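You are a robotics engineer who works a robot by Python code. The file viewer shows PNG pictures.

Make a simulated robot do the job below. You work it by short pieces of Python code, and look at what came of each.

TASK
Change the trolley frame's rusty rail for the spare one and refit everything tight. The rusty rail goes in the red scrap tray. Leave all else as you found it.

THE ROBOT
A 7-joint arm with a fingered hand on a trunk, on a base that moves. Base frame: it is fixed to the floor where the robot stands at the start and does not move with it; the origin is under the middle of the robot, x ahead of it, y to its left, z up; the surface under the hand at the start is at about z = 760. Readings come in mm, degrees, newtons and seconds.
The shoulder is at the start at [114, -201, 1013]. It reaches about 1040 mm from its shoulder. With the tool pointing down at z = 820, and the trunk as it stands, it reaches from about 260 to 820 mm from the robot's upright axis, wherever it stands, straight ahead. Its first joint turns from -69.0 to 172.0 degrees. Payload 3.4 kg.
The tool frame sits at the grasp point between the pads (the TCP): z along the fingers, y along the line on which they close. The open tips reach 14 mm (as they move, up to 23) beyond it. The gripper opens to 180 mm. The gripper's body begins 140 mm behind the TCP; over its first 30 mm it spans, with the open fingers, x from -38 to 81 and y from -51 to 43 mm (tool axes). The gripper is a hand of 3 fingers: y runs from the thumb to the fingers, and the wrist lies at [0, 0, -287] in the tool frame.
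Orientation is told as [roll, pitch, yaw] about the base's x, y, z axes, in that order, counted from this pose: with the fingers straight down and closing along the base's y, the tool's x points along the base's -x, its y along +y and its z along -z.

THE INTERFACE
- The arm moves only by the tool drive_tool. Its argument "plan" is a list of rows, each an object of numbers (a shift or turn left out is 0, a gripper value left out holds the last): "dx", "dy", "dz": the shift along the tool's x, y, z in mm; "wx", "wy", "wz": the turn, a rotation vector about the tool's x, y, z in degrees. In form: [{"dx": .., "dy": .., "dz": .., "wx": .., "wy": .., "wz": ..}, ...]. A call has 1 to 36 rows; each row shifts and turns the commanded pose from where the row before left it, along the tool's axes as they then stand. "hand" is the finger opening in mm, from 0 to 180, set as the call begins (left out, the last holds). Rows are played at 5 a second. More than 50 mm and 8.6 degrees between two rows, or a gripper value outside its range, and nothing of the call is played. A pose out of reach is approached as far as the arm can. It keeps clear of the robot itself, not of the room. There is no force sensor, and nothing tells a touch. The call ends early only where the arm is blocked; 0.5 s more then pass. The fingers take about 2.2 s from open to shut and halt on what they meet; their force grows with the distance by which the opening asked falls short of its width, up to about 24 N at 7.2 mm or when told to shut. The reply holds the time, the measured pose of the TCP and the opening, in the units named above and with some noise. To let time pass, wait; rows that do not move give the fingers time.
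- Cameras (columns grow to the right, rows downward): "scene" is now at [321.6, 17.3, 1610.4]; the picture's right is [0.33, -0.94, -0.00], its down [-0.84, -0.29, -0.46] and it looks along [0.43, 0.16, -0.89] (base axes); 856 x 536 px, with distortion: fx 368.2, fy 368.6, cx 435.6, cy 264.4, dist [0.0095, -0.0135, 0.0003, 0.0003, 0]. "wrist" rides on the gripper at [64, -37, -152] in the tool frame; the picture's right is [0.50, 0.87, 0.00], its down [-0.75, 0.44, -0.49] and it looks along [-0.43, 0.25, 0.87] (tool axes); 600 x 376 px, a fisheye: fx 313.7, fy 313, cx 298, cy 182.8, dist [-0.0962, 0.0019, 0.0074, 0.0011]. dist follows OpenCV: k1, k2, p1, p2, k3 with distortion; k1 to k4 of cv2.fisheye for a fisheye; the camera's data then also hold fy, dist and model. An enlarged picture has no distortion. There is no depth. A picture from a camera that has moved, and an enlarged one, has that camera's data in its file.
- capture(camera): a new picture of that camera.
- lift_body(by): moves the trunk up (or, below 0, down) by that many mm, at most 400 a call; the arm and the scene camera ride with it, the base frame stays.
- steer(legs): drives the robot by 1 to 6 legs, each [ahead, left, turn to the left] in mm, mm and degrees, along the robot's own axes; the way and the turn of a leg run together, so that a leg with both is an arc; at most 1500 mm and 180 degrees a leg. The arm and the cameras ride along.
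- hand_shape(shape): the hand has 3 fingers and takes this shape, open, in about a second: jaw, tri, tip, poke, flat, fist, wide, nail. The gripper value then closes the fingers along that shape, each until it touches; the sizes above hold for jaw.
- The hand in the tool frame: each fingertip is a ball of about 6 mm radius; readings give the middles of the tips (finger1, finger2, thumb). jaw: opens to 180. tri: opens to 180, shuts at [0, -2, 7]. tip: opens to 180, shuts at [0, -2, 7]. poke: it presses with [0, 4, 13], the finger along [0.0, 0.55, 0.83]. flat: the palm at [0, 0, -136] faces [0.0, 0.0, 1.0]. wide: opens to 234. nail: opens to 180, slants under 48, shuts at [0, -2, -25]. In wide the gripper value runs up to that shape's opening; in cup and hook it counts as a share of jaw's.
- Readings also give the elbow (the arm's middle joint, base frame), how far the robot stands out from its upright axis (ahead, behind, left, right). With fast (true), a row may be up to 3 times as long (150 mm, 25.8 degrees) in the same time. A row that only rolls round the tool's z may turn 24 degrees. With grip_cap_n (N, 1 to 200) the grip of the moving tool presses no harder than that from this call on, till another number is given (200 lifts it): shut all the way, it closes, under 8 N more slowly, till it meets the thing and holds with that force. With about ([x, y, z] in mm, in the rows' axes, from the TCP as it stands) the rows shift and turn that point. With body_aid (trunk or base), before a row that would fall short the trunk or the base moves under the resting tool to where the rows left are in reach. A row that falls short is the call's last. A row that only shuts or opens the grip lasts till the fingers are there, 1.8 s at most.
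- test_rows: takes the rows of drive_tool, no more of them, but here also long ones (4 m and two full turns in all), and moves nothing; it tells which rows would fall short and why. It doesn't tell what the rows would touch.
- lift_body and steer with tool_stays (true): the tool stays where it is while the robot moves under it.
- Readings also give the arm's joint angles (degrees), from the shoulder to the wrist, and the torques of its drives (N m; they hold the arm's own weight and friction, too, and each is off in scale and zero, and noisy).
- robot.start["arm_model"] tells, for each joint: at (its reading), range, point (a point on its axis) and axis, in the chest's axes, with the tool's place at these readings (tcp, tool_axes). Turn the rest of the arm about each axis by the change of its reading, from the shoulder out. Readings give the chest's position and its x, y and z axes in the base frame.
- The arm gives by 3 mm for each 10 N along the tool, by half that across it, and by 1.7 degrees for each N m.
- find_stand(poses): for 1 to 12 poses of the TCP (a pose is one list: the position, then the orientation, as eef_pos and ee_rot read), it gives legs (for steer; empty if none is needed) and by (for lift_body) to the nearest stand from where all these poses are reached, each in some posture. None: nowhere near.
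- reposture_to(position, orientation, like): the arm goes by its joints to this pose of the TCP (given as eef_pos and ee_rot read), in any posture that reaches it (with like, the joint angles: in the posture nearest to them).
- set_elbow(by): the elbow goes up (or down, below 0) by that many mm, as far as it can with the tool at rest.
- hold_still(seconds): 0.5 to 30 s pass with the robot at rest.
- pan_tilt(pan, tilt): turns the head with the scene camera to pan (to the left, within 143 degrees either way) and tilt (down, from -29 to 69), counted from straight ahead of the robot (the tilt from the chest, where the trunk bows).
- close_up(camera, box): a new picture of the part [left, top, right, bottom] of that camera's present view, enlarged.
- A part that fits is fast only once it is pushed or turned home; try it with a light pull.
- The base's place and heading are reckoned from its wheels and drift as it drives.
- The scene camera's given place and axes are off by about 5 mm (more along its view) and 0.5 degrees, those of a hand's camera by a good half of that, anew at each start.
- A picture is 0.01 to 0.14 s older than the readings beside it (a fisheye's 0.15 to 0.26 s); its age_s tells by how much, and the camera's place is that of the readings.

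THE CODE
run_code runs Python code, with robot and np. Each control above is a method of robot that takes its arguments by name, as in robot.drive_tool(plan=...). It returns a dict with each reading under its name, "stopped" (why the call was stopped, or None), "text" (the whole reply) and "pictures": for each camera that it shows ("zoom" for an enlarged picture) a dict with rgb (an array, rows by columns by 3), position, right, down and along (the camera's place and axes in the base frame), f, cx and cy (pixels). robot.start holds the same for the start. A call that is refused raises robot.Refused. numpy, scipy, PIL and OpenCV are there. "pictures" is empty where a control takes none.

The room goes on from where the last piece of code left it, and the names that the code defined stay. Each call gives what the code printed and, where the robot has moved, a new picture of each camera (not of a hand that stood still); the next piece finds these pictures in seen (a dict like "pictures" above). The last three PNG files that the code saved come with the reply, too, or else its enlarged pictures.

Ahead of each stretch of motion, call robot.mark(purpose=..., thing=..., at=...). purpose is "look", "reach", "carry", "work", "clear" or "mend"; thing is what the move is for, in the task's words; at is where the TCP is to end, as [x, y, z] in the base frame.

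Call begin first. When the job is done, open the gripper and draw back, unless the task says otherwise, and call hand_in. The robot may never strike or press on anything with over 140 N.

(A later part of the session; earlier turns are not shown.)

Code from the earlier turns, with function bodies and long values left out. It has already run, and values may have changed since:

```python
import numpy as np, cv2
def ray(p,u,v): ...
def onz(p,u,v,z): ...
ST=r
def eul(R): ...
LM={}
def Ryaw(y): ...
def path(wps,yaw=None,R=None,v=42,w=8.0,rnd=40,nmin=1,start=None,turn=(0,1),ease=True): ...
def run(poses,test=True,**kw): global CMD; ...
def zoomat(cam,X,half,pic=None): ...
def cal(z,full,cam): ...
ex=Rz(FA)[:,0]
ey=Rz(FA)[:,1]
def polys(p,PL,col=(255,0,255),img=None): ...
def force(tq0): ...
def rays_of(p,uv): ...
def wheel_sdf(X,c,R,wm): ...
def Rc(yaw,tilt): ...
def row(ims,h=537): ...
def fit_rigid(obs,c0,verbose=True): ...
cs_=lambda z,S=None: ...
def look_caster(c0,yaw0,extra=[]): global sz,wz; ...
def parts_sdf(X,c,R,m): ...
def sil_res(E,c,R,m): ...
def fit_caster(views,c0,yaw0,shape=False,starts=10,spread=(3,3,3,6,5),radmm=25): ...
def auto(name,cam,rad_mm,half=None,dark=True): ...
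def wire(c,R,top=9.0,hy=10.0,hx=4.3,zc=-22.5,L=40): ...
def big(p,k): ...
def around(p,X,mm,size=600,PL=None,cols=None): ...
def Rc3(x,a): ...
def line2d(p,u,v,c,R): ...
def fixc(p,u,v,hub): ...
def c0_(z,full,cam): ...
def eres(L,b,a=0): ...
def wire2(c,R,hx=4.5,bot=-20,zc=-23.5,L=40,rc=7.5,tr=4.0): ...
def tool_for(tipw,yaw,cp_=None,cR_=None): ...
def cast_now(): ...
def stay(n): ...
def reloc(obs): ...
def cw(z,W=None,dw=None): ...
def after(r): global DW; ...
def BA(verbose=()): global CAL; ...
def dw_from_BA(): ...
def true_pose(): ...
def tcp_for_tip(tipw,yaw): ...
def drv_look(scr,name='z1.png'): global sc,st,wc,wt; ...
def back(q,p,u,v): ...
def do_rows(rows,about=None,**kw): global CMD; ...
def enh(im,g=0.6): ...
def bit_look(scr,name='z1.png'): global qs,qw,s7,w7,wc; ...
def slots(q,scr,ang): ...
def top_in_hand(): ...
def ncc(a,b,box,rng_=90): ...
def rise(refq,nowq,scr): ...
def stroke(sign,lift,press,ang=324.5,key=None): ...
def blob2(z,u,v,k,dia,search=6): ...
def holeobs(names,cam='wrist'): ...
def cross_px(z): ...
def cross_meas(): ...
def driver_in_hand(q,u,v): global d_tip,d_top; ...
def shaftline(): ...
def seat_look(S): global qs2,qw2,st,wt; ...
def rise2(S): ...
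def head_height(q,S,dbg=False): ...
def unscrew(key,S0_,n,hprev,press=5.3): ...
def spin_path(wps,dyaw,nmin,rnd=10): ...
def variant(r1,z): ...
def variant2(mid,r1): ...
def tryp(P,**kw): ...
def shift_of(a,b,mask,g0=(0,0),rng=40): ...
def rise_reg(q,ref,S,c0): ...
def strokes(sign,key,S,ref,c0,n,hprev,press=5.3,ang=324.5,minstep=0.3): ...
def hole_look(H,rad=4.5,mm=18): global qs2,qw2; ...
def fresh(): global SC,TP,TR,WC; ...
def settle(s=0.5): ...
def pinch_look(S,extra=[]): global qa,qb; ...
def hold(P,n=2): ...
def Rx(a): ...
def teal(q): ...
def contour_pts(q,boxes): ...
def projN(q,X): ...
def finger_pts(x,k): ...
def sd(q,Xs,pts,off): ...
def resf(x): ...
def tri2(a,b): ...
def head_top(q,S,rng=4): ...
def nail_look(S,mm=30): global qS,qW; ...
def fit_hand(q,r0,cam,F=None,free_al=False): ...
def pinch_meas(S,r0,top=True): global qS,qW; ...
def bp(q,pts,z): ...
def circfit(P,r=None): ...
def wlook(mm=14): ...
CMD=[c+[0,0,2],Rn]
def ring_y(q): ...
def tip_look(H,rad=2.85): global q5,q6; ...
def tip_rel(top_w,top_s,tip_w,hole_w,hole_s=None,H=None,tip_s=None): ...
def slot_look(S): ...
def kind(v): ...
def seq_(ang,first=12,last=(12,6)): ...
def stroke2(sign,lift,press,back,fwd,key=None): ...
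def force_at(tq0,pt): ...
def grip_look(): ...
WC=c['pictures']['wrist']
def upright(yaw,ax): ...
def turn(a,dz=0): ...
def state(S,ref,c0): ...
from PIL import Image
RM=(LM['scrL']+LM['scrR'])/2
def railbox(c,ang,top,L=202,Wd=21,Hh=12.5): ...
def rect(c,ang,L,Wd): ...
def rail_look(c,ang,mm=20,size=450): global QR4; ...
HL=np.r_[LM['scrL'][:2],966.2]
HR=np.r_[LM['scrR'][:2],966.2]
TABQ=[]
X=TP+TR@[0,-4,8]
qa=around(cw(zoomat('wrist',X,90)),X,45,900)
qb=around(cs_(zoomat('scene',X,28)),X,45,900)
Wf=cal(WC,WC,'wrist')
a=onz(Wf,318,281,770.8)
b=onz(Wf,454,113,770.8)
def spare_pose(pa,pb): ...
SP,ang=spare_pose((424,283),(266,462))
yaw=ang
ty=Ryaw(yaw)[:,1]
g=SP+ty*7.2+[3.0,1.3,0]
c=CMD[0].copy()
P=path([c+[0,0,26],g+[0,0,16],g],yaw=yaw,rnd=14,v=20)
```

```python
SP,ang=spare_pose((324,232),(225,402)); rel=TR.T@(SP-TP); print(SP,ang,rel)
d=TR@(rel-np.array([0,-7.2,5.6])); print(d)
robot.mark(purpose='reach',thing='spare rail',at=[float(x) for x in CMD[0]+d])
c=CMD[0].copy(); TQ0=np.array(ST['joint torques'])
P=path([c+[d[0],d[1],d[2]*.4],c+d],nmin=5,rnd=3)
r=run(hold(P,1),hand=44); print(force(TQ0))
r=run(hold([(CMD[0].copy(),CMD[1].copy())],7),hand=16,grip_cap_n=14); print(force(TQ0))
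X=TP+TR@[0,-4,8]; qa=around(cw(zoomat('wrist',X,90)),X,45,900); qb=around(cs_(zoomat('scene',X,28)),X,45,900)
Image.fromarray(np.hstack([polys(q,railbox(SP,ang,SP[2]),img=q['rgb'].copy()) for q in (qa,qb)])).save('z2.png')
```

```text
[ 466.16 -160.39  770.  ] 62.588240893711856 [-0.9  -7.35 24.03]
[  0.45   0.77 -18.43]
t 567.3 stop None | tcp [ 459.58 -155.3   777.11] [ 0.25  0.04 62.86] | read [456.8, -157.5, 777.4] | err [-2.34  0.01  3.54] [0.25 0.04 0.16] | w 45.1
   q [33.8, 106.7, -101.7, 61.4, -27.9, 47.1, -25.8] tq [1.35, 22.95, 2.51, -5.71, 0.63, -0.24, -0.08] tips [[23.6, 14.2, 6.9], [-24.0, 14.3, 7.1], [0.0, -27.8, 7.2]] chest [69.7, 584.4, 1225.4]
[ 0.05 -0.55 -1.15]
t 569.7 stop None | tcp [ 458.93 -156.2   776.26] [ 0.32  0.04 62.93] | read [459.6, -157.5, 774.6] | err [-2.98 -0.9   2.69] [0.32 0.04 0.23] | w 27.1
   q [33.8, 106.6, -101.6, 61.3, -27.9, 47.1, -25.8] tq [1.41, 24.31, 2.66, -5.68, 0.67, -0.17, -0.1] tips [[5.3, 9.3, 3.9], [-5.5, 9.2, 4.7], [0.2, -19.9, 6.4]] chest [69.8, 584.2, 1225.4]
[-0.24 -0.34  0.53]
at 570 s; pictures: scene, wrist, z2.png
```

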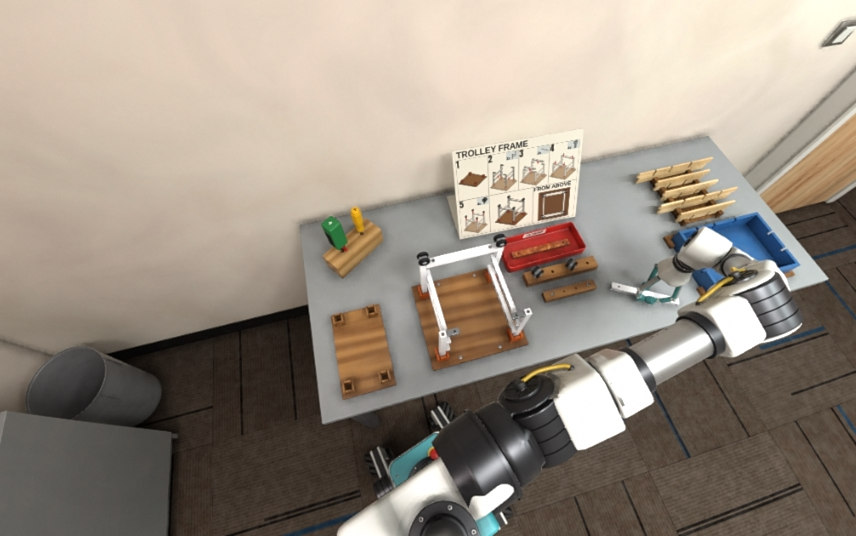

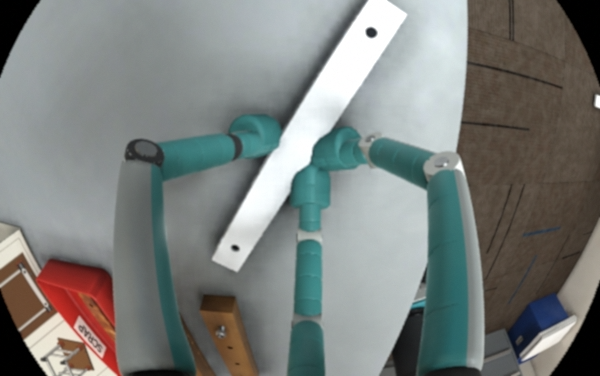

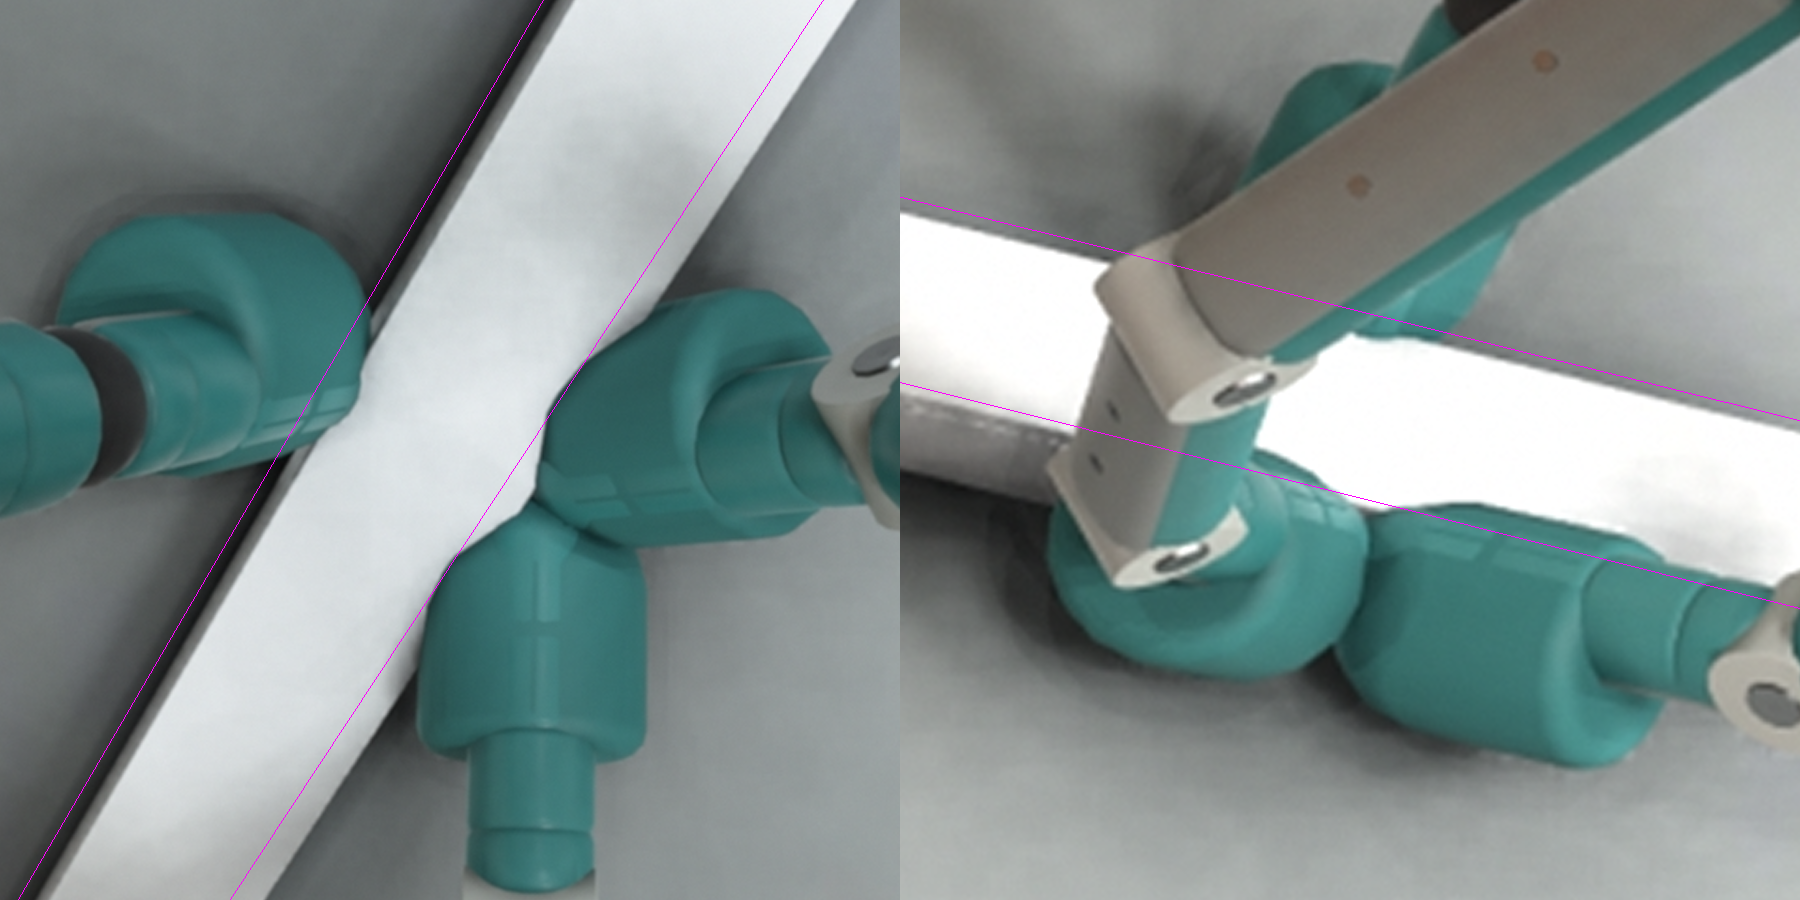

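```python
robot.mark(purpose='carry',thing='spare rail',at=[400,393,972])
def held_rail(guess=(0,-5.5,6)):
    c=TP+TR@np.array(guess,float); rail_look(c,eul(TR)[2],24,700); return c
P=path([CMD[0]+[0,0,20]],nmin=4); r=run(hold(P,1))
c=held_rail()
```

```text
t 570.9 stop None | tcp [ 458.76 -155.6   795.46] [ 0.27  0.01 62.87] | read [458.1, -156.3, 794.3] | err [-3.16 -0.29  1.89] [0.27 0.01 0.17] | w 27.1
   q [33.0, 108.7, -99.4, 62.6, -29.3, 48.3, -24.9] tq [0.37, 24.45, 3.08, -5.94, 0.69, -0.11, -0.14] tips [[5.3, 9.3, 3.9], [-5.5, 9.2, 4.7], [0.2, -19.9, 6.4]] chest [69.8, 584.3, 1225.4]
at 571 s; pictures: scene, wrist, z1.png
```

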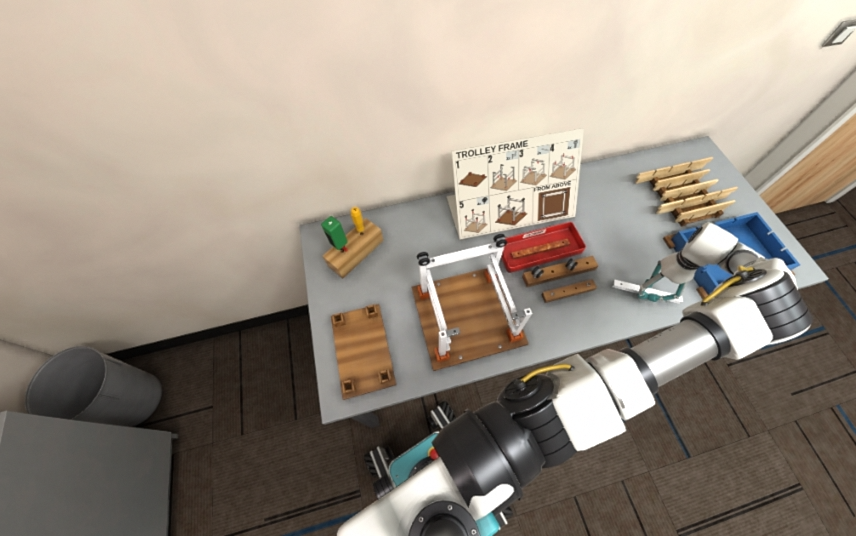

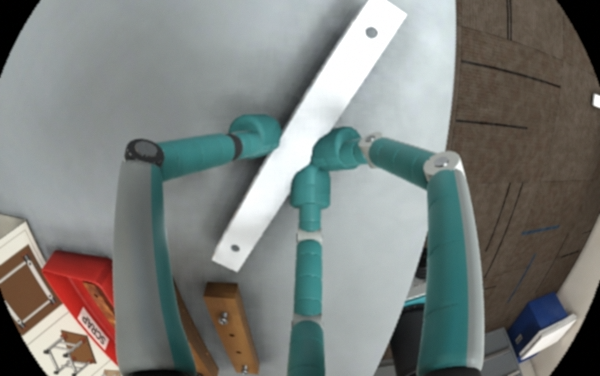

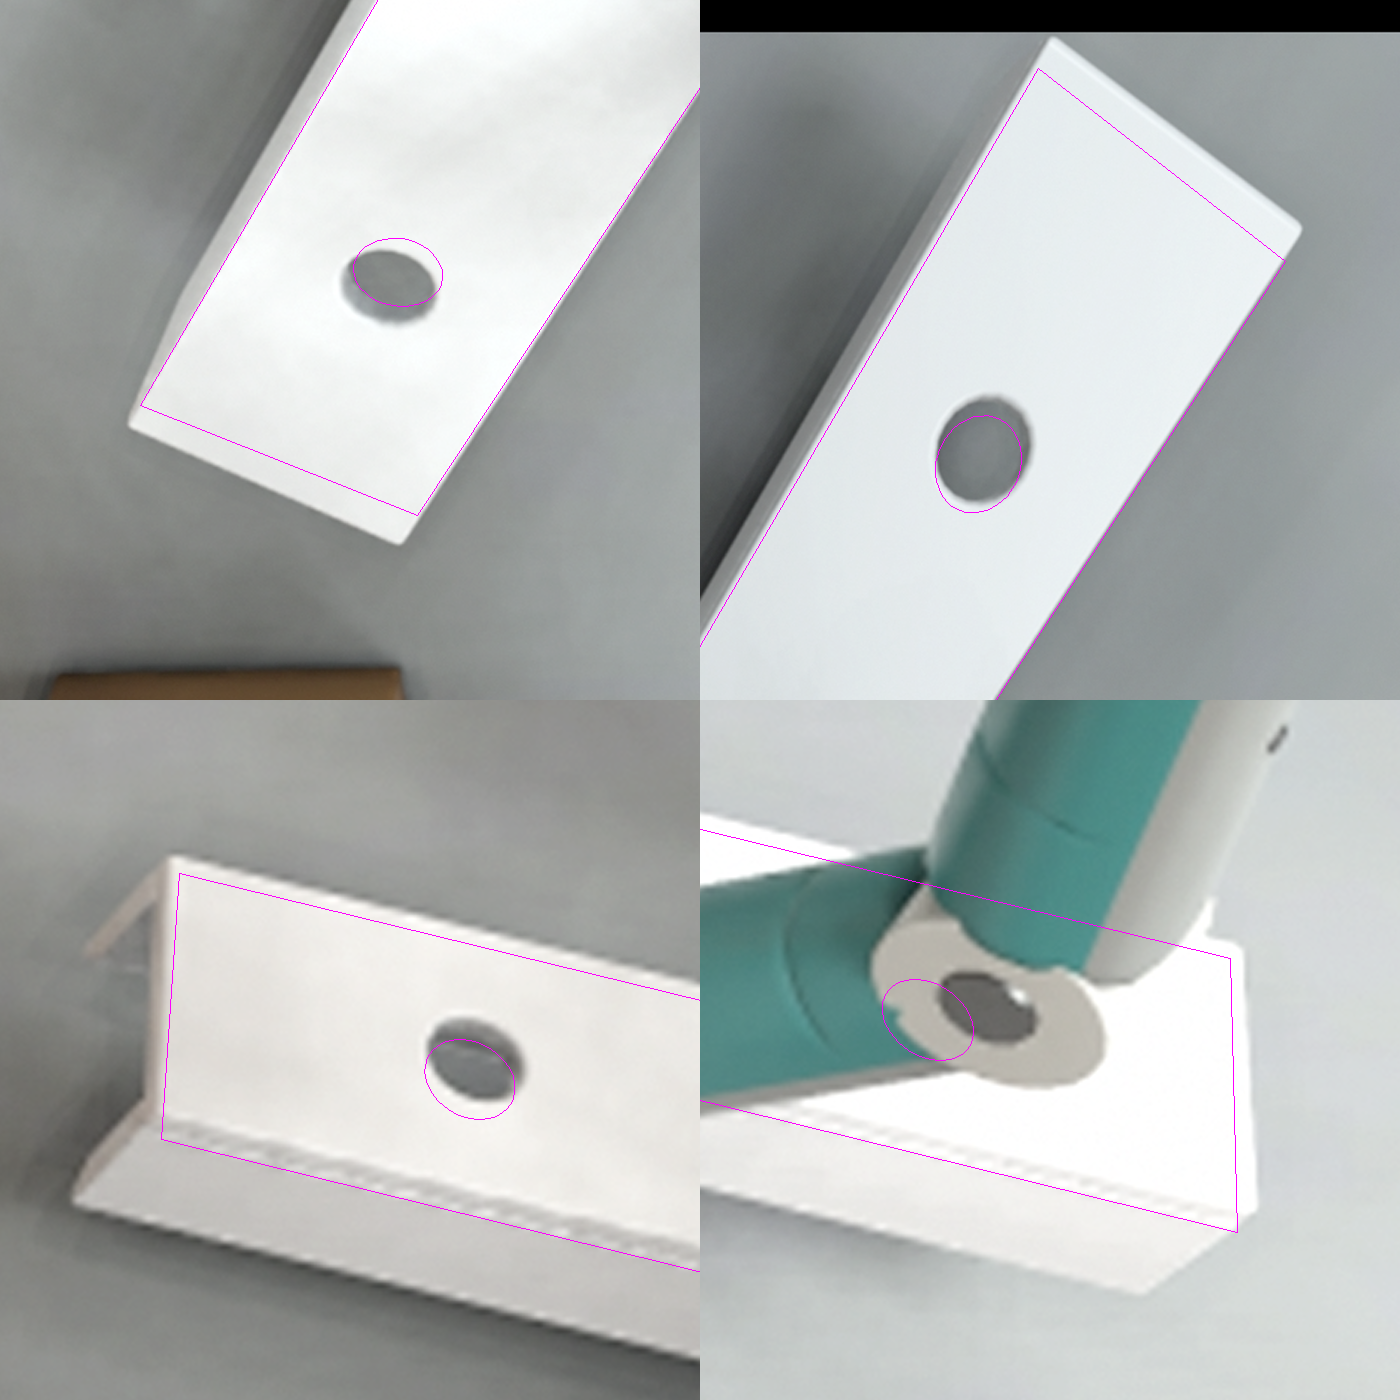

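```python
c=CMD[0].copy()
P=path([c+[0,8,90],[428,100,1018],[401,393.5,1016],[401,393.5,992]],yaw=94.27,rnd=[60,90,22],v=42,turn=(.1,.8))
print(len(P)); r=run(hold(P,2))
c=held_rail((0,-5.5,4.8))
z=cs_(zoomat('scene',RM,65)); q=around(z,RM,130,1600)
Image.fromarray(q['rgb'][400:1150]).save('z2.png')
```

```text
18
t 574.9 stop None | tcp [397.81 393.75 993.8 ] [ 0.3   0.09 94.17] | read [397.5, 394.5, 994.2] | err [-3.19  0.25  1.8 ] [ 0.3   0.09 -0.1 ] | w 26.9
   q [11.4, 125.5, -16.9, 141.7, -70.5, 60.3, 54.8] tq [7.52, 13.2, 4.45, -1.83, 0.71, -0.21, -0.08] tips [[5.3, 8.2, 2.5], [-4.9, 8.6, 2.2], [0.2, -19.9, 6.4]] chest [68.0, 586.6, 1234.5]
at 575 s; pictures: scene, wrist, z1.png, z2.png
```

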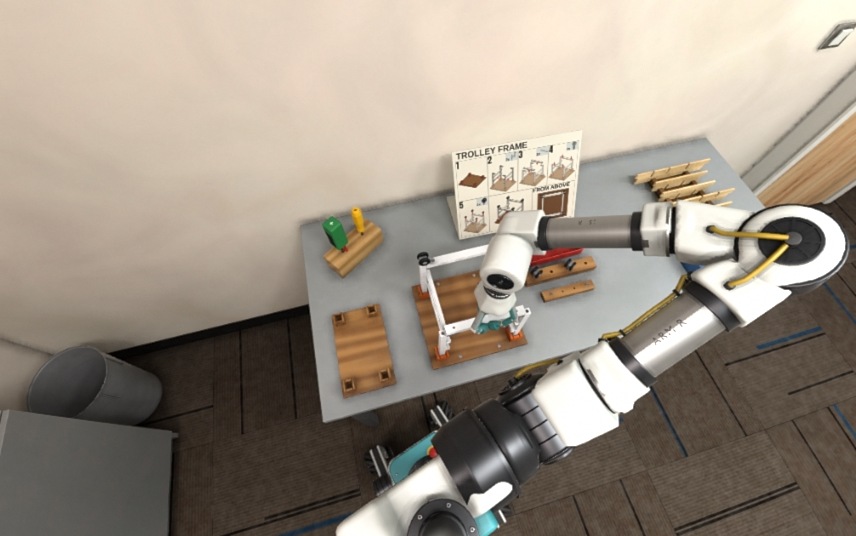

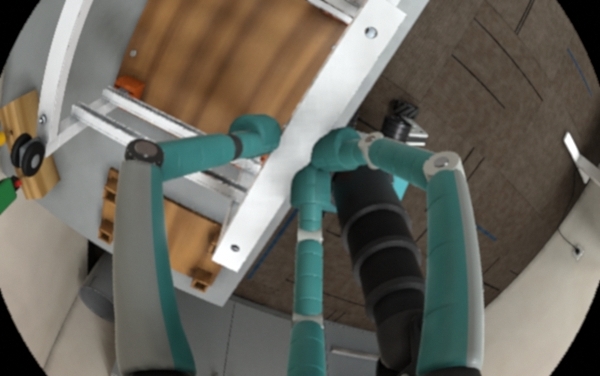

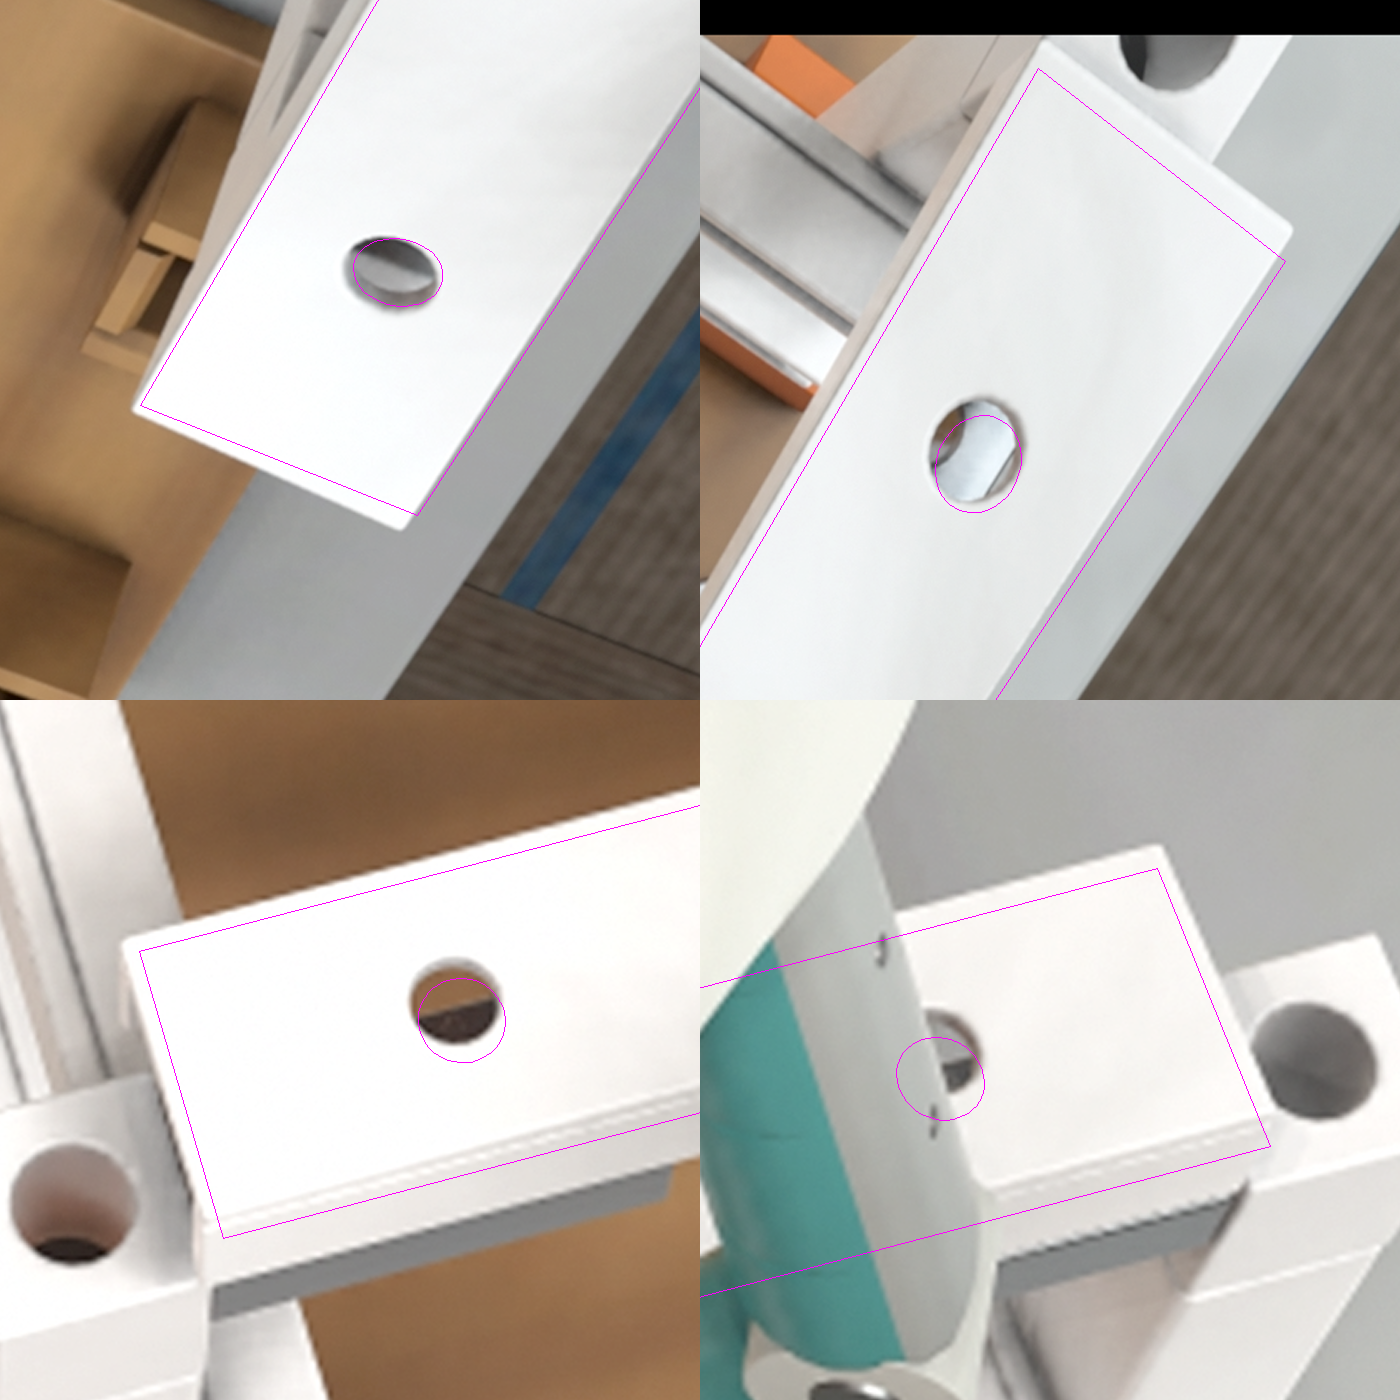

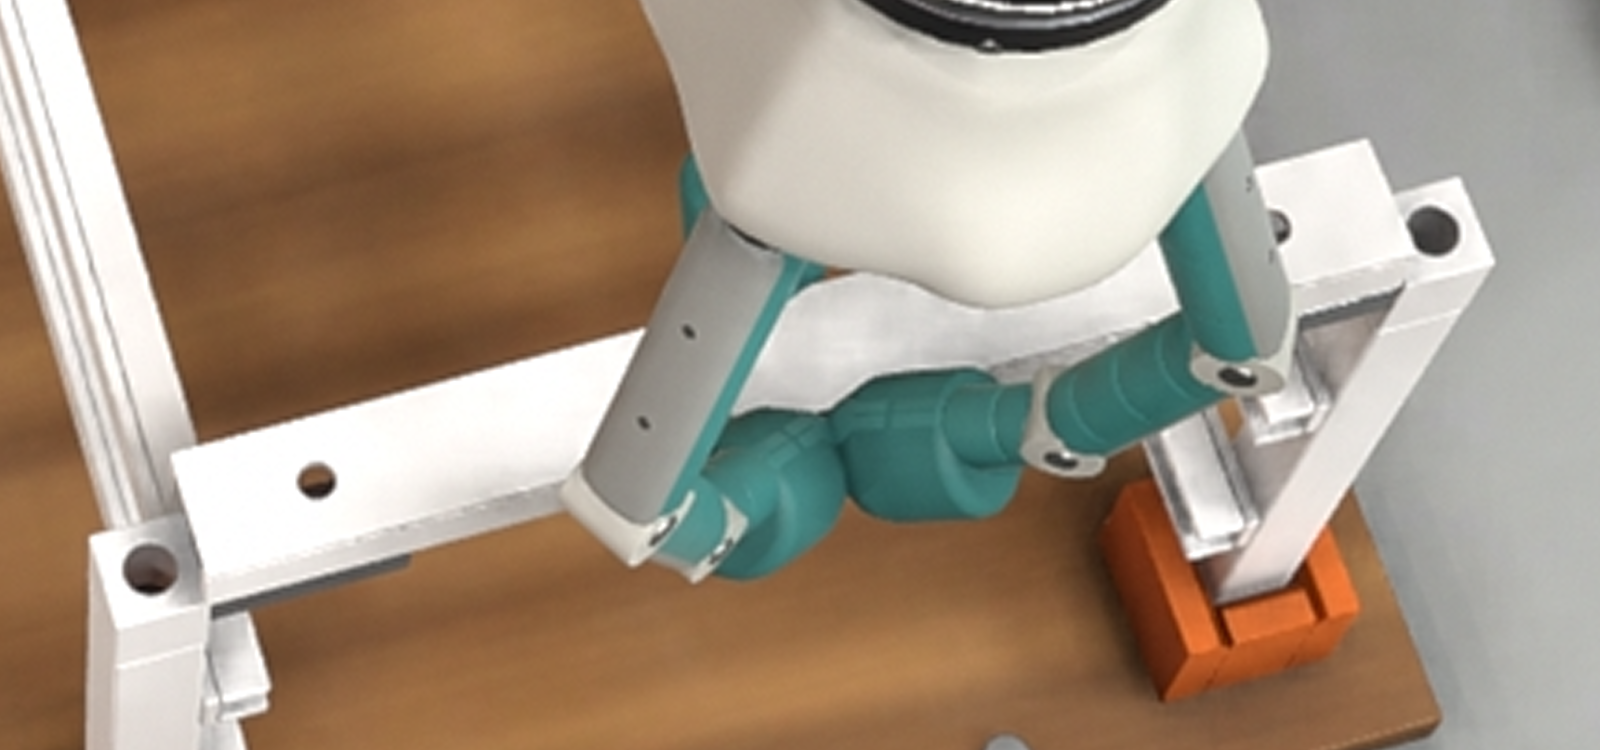

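```python
def rail_rel(wl,wr,sl,sr,kl,kr):
    oL=onz(QR4[2],*kl,968)-LM['sockL']; oR=onz(QR4[3],*kr,968)-LM['sockR']; oL[2]=oR[2]=0; print('socket offsets',oL,oR)
    out=[]
    for w,s,iw,o,T,n in ((wl,sl,0,oL,LM['scrL'],'L'),(wr,sr,1,oR,LM['scrR'],'R')):
        X,e=tri2(ray(QR4[iw],*w),ray(QR4[iw+2],*s)); d=X-o-np.r_[T[:2],968.2]
        print(n,'tri: across %.2f along %.2f up %.2f  (miss %.2f)'%(d@ex,d@ey,d[2],e[0]), 'in hand',TR.T@(X-TP)); out.append(d)
    for zz in (TP[2]-6,TP[2]-4.5,TP[2]-3):
        a=onz(QR4[2],*sl,zz)-oL; b=onz(QR4[3],*sr,zz)-oR; aw=onz(QR4[0],*wl,zz); bw=onz(QR4[1],*wr,zz)
        f=lambda X,T:(round((X-T)@ex,2),round((X-T)@ey,2))
        print('up %.1f scene'%(zz-968.2),f(a,LM['scrL']),f(b,LM['scrR']),'len %.2f'%np.linalg.norm(a-b),'| wrist',f(aw,LM['scrL']),f(bw,LM['scrR']),'len %.2f'%np.linalg.norm(aw-bw))
    return out
np.set_printoptions(legacy='1.25',precision=2,suppress=True)
rail_rel((391,274),(276,448),(455,301),(238,351),(74,504),(615,360))
for q,Hh in zip(TABQ,(HL,HR)):
    pass
print('tab holes', [ (np.round((onz(q,*p,966.2)-Hh)@ex,2),np.round((onz(q,*p,966.2)-Hh)@ey,2)) for q,p,Hh in zip(TABQ,((572,411),(325,479)),(HL,HR))])
print('sockets', [ (np.round((onz(q,*p,968)-Hh)@ex,2),np.round((onz(q,*p,968)-Hh)@ey,2)) for q,p,Hh in zip(TABQ,((211,504),(686,377)),(LM['sockL'],LM['sockR']))])
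print('tab width',np.linalg.norm(onz(TABQ[0],688,293,966.2)-onz(TABQ[0],738,460,966.2)),'leg',np.linalg.norm(onz(TABQ[0],280,387,968)-onz(TABQ[0],332,568,968)))
```

```text
socket offsets [ 0.4  -0.62  0.  ] [ 0.24 -0.14  0.  ]
L tri: across 0.11 along 2.87 up 21.40  (miss 0.41) in hand [-80.03  -6.36   4.04]
R tri: across 0.54 along 2.29 up 22.46  (miss 0.33) in hand [80.27 -6.78  3.22]
up 19.6 scene (1.05, 2.79) (1.52, 1.68) len 161.32 | wrist (-0.25, 3.59) (0.03, 1.51) len 162.29
up 21.1 scene (0.59, 2.99) (1.06, 2.17) len 161.04 | wrist (0.06, 2.23) (0.35, 1.68) len 160.77
up 22.6 scene (0.13, 3.19) (0.6, 2.65) len 160.76 | wrist (0.38, 0.87) (0.66, 1.84) len 159.24
tab holes [(0.63, -0.31), (0.42, 0.47)]
sockets [(0.3, -0.23), (0.38, 0.12)]
tab width 14.364065531970503 leg 15.434629855606756
at 575 s; pictures: none, as the robot has not moved
```

```python
c=CMD[0].copy(); d=-2.45*ey-0.15*ex
P=path([c+d+[0,0,-4],c+d+[0,0,-10]],yaw=94.27-0.25,nmin=3,rnd=2); r=run(hold(P,2))
TQ0=np.array(ST['joint torques']); c=held_rail((0,-6.5,3.8))
```

```text
t 576.0 stop None | tcp [400.93 392.64 983.68] [ 0.33 -0.05 94.15] | read [399.2, 390.2, 983.9] | err [-0.11  1.59  1.68] [ 0.33 -0.05  0.13] | w 26.9
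   q [10.4, 124.8, -17.8, 141.6, -72.4, 59.3, 55.3] tq [6.96, 13.67, 4.88, -1.48, 0.74, -0.18, -0.05] tips [[5.3, 8.2, 2.5], [-4.9, 8.6, 2.2], [0.2, -19.9, 6.4]] chest [68.0, 586.6, 1234.5]
at 576 s; pictures: scene, wrist, z1.png
```

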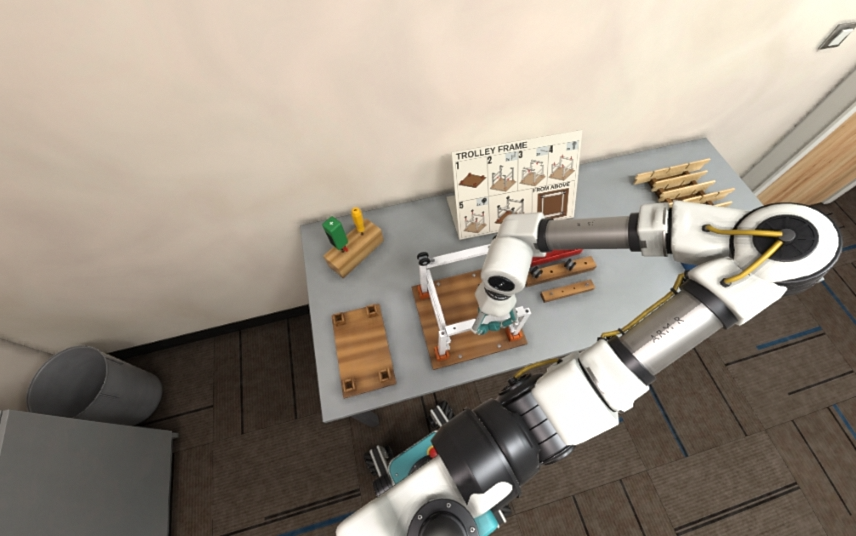

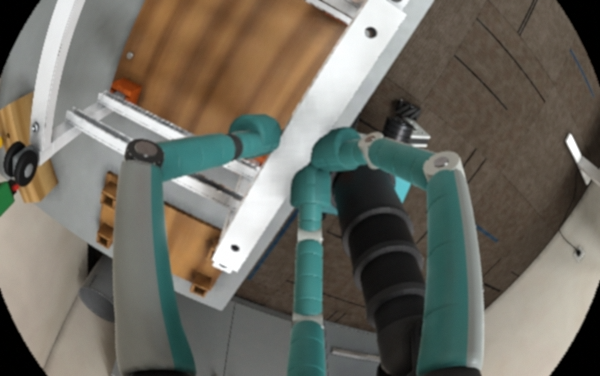

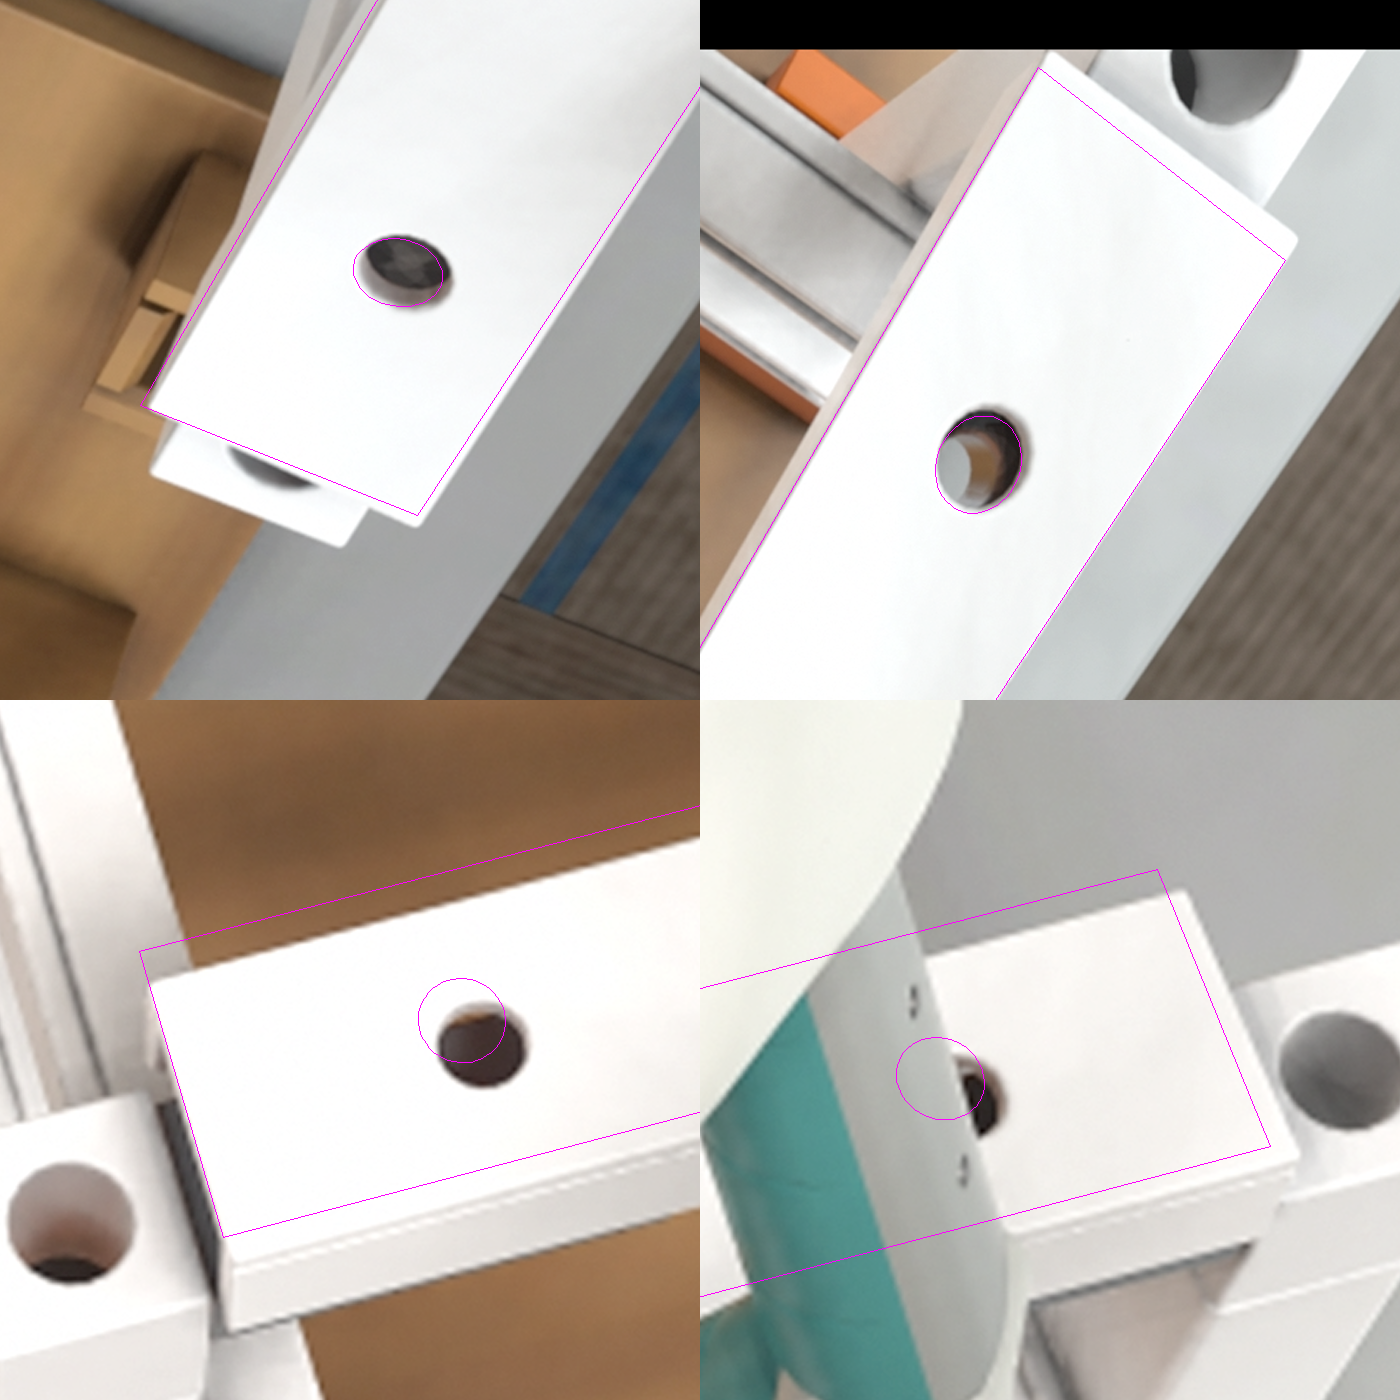

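```python
rail_rel((406,272),(285,457),(483,345),(262,395),(72,522),(643,371))
print('wrist leg corners',[(np.round((onz(QR4[0],*p,968)-LM['sockL'])@ex,2),np.round((onz(QR4[0],*p,968)-LM['sockL'])@ey,2)) for p in ((150,473),(343,549))])
print('wrist right socket',[(np.round((onz(QR4[1],*p,968)-LM['sockR'])@ex,2),np.round((onz(QR4[1],*p,968)-LM['sockR'])@ey,2)) for p in ((535,55),)])
```

```text
socket offsets [ 0.62 -0.61  0.  ] [0.33 0.08 0.  ]
L tri: across 1.93 along 0.89 up 11.40  (miss 0.81) in hand [-79.38  -5.35   4.12]
R tri: across 2.45 along -0.23 up 9.66  (miss 0.45) in hand [81.25 -5.82  5.7 ]
up 9.5 scene (1.76, 0.3) (2.36, -0.73) len 161.24 | wrist (2.77, 2.49) (2.93, 0.22) len 162.49
up 11.0 scene (1.3, 0.5) (1.9, -0.24) len 160.96 | wrist (3.09, 1.12) (3.25, 0.38) len 160.96
up 12.5 scene (0.84, 0.71) (1.45, 0.24) len 160.68 | wrist (3.4, -0.24) (3.56, 0.54) len 159.43
wrist leg corners [(9.37, 9.27), (-6.51, 9.39)]
wrist right socket [(0.84, 0.98)]
at 576 s; pictures: none, as the robot has not moved
```

```python
c=CMD[0].copy(); d=0.3*ey-1.6*ex; y0=eul(CMD[1])[2]
P=path([c+d],yaw=y0-0.3,nmin=2,ease=False); P+=path([c+d+[0,0,-7.5]],nmin=4,start=P[-1]); r=run(hold(P,2))
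print(force(TQ0)); c=held_rail((0,-6,4.5))
```

```text
t 578.2 stop None | tcp [397.6  391.18 974.54] [ 0.37 -0.09 93.79] | read [397.1, 389.4, 975.0] | err [-1.82 -0.04  0.04] [ 0.37 -0.09  0.07] | w 26.9
   q [9.4, 124.3, -18.4, 141.9, -74.0, 58.4, 56.6] tq [7.52, 13.75, 4.45, -1.01, 0.68, -0.21, -0.03] tips [[5.3, 8.2, 2.5], [-4.9, 8.6, 2.2], [0.2, -19.9, 6.4]] chest [68.1, 586.6, 1234.5]
[-0.19  0.16 -1.59]
at 578 s; pictures: scene, wrist, z1.png
```

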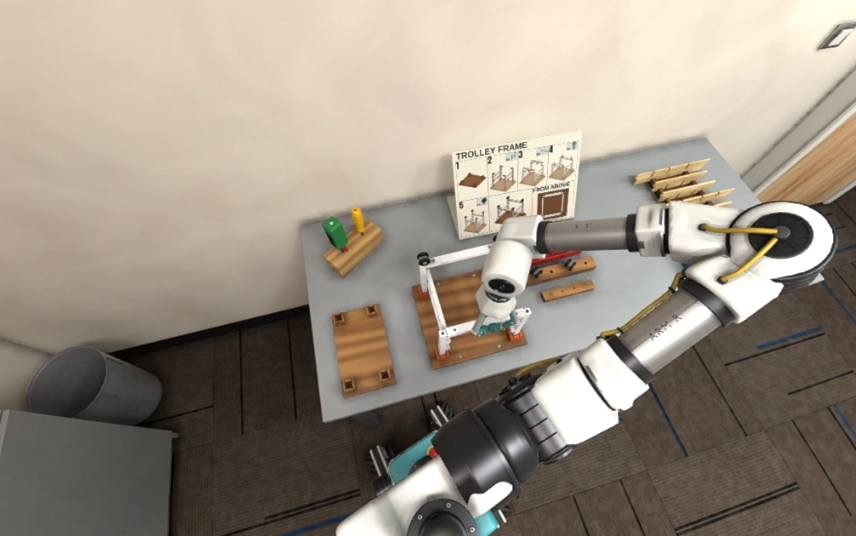

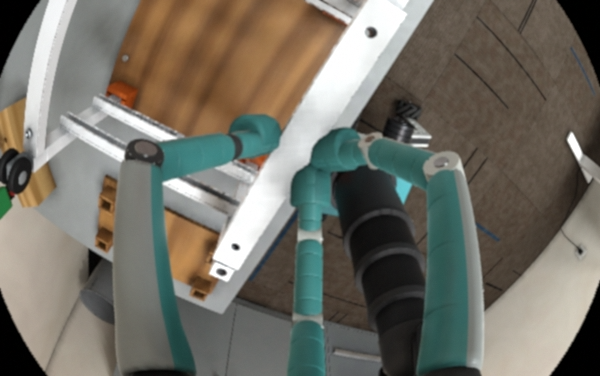

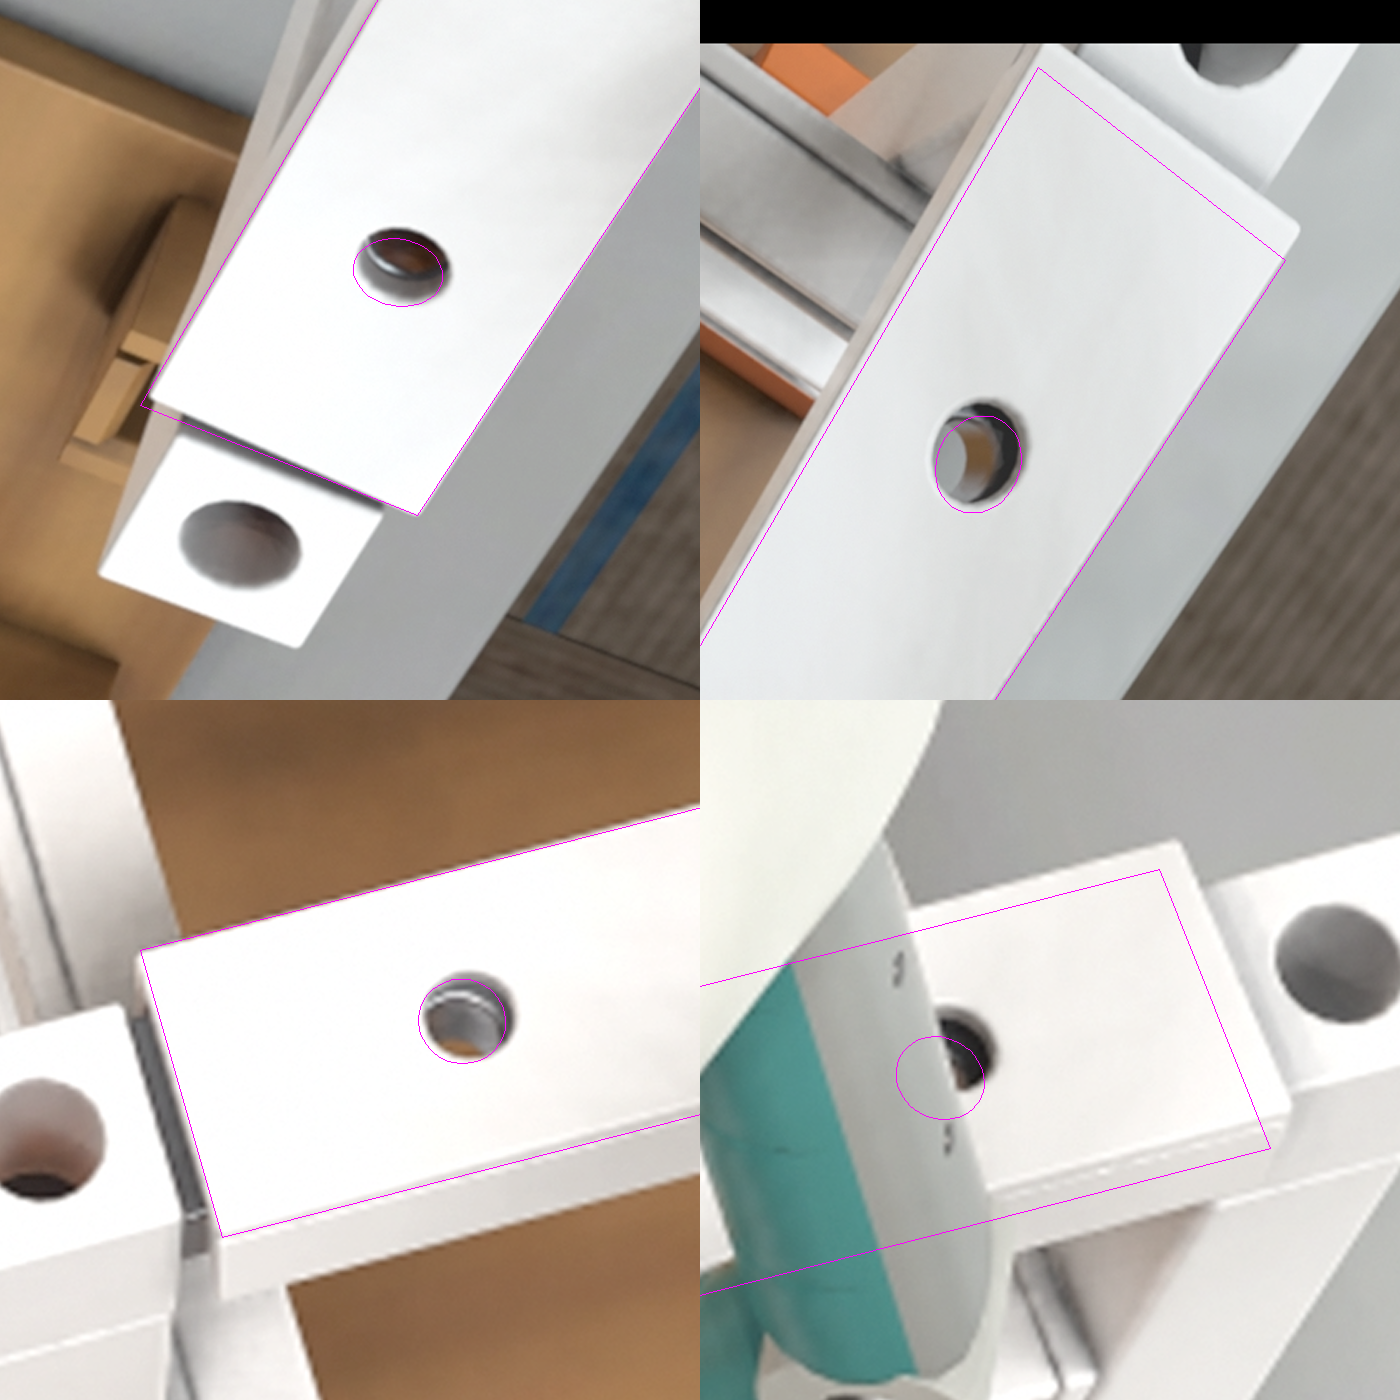

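```python
rail_rel((403,267),(280,453),(470,315),(252,348),(42,440),(640,264))
f=lambda X,T:(round((X-T)@ex,2),round((X-T)@ey,2))
print('wrist sockL',f(onz(QR4[0],240,545,968),LM['sockL']),'sockR',f(onz(QR4[1],545,15,968),LM['sockR']))
```

```text
socket offsets [ 0.42 -0.47  0.  ] [ 0.31 -0.43  0.  ]
L tri: across -0.04 along -0.60 up 2.01  (miss 0.18) in hand [-79.28  -6.13   4.41]
R tri: across -0.25 along -0.15 up 5.09  (miss 0.14) in hand [80.43 -6.97  1.08]
up 0.3 scene (0.63, -0.75) (1.12, -1.81) len 161.27 | wrist (-0.15, 0.3) (-0.92, -0.97) len 161.49
up 1.8 scene (0.18, -0.55) (0.67, -1.33) len 160.99 | wrist (0.16, -1.06) (-0.6, -0.81) len 159.97
up 3.3 scene (-0.27, -0.35) (0.22, -0.85) len 160.72 | wrist (0.47, -2.42) (-0.28, -0.65) len 158.45
wrist sockL (-0.66, 0.87) sockR (-0.86, 0.5)
at 578 s; pictures: none, as the robot has not moved
```

```python
robot.mark(purpose='work',thing='spare rail',at=[float(x) for x in CMD[0]+[0,0,-4.5]])
c=CMD[0].copy(); d=0.8*ey+0.1*ex
P=path([c+d+[0,0,-1],c+d+[0,0,-4.6]],nmin=4,rnd=.5); r=run(hold(P,2))
print(force(TQ0))
def holes_look():
    global QH; QH=[]
    for cam in('wrist','scene'):
        for T in (LM['scrL'],LM['scrR']):
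            X=np.r_[T[:2],968.2]; z=cw(zoomat('wrist',X,25)) if cam=='wrist' else cs_(zoomat('scene',X,12)); QH.append(around(z,X,7,450))
    Image.fromarray(np.hstack([q['rgb'] for q in QH])).save('z2.png')
rail_look(RM,94.27,24,700); holes_look()
```

```text
t 579.5 stop None | tcp [398.18 392.28 972.05] [ 0.24 -0.08 93.67] | read [397.4, 390.4, 972.8] | err [-1.27  0.25  2.15] [ 0.24 -0.08 -0.05] | w 27.1
   q [8.7, 124.1, -18.1, 142.1, -74.7, 58.1, 57.3] tq [5.95, 13.24, 3.63, -0.12, 0.93, -0.15, -0.07] tips [[5.2, 7.3, 2.8], [-4.5, 8.4, 2.8], [0.2, -19.9, 6.4]] chest [67.9, 586.5, 1234.5]
[-1.78  0.8  -4.81]
at 580 s; pictures: scene, wrist, z1.png, z2.png
```

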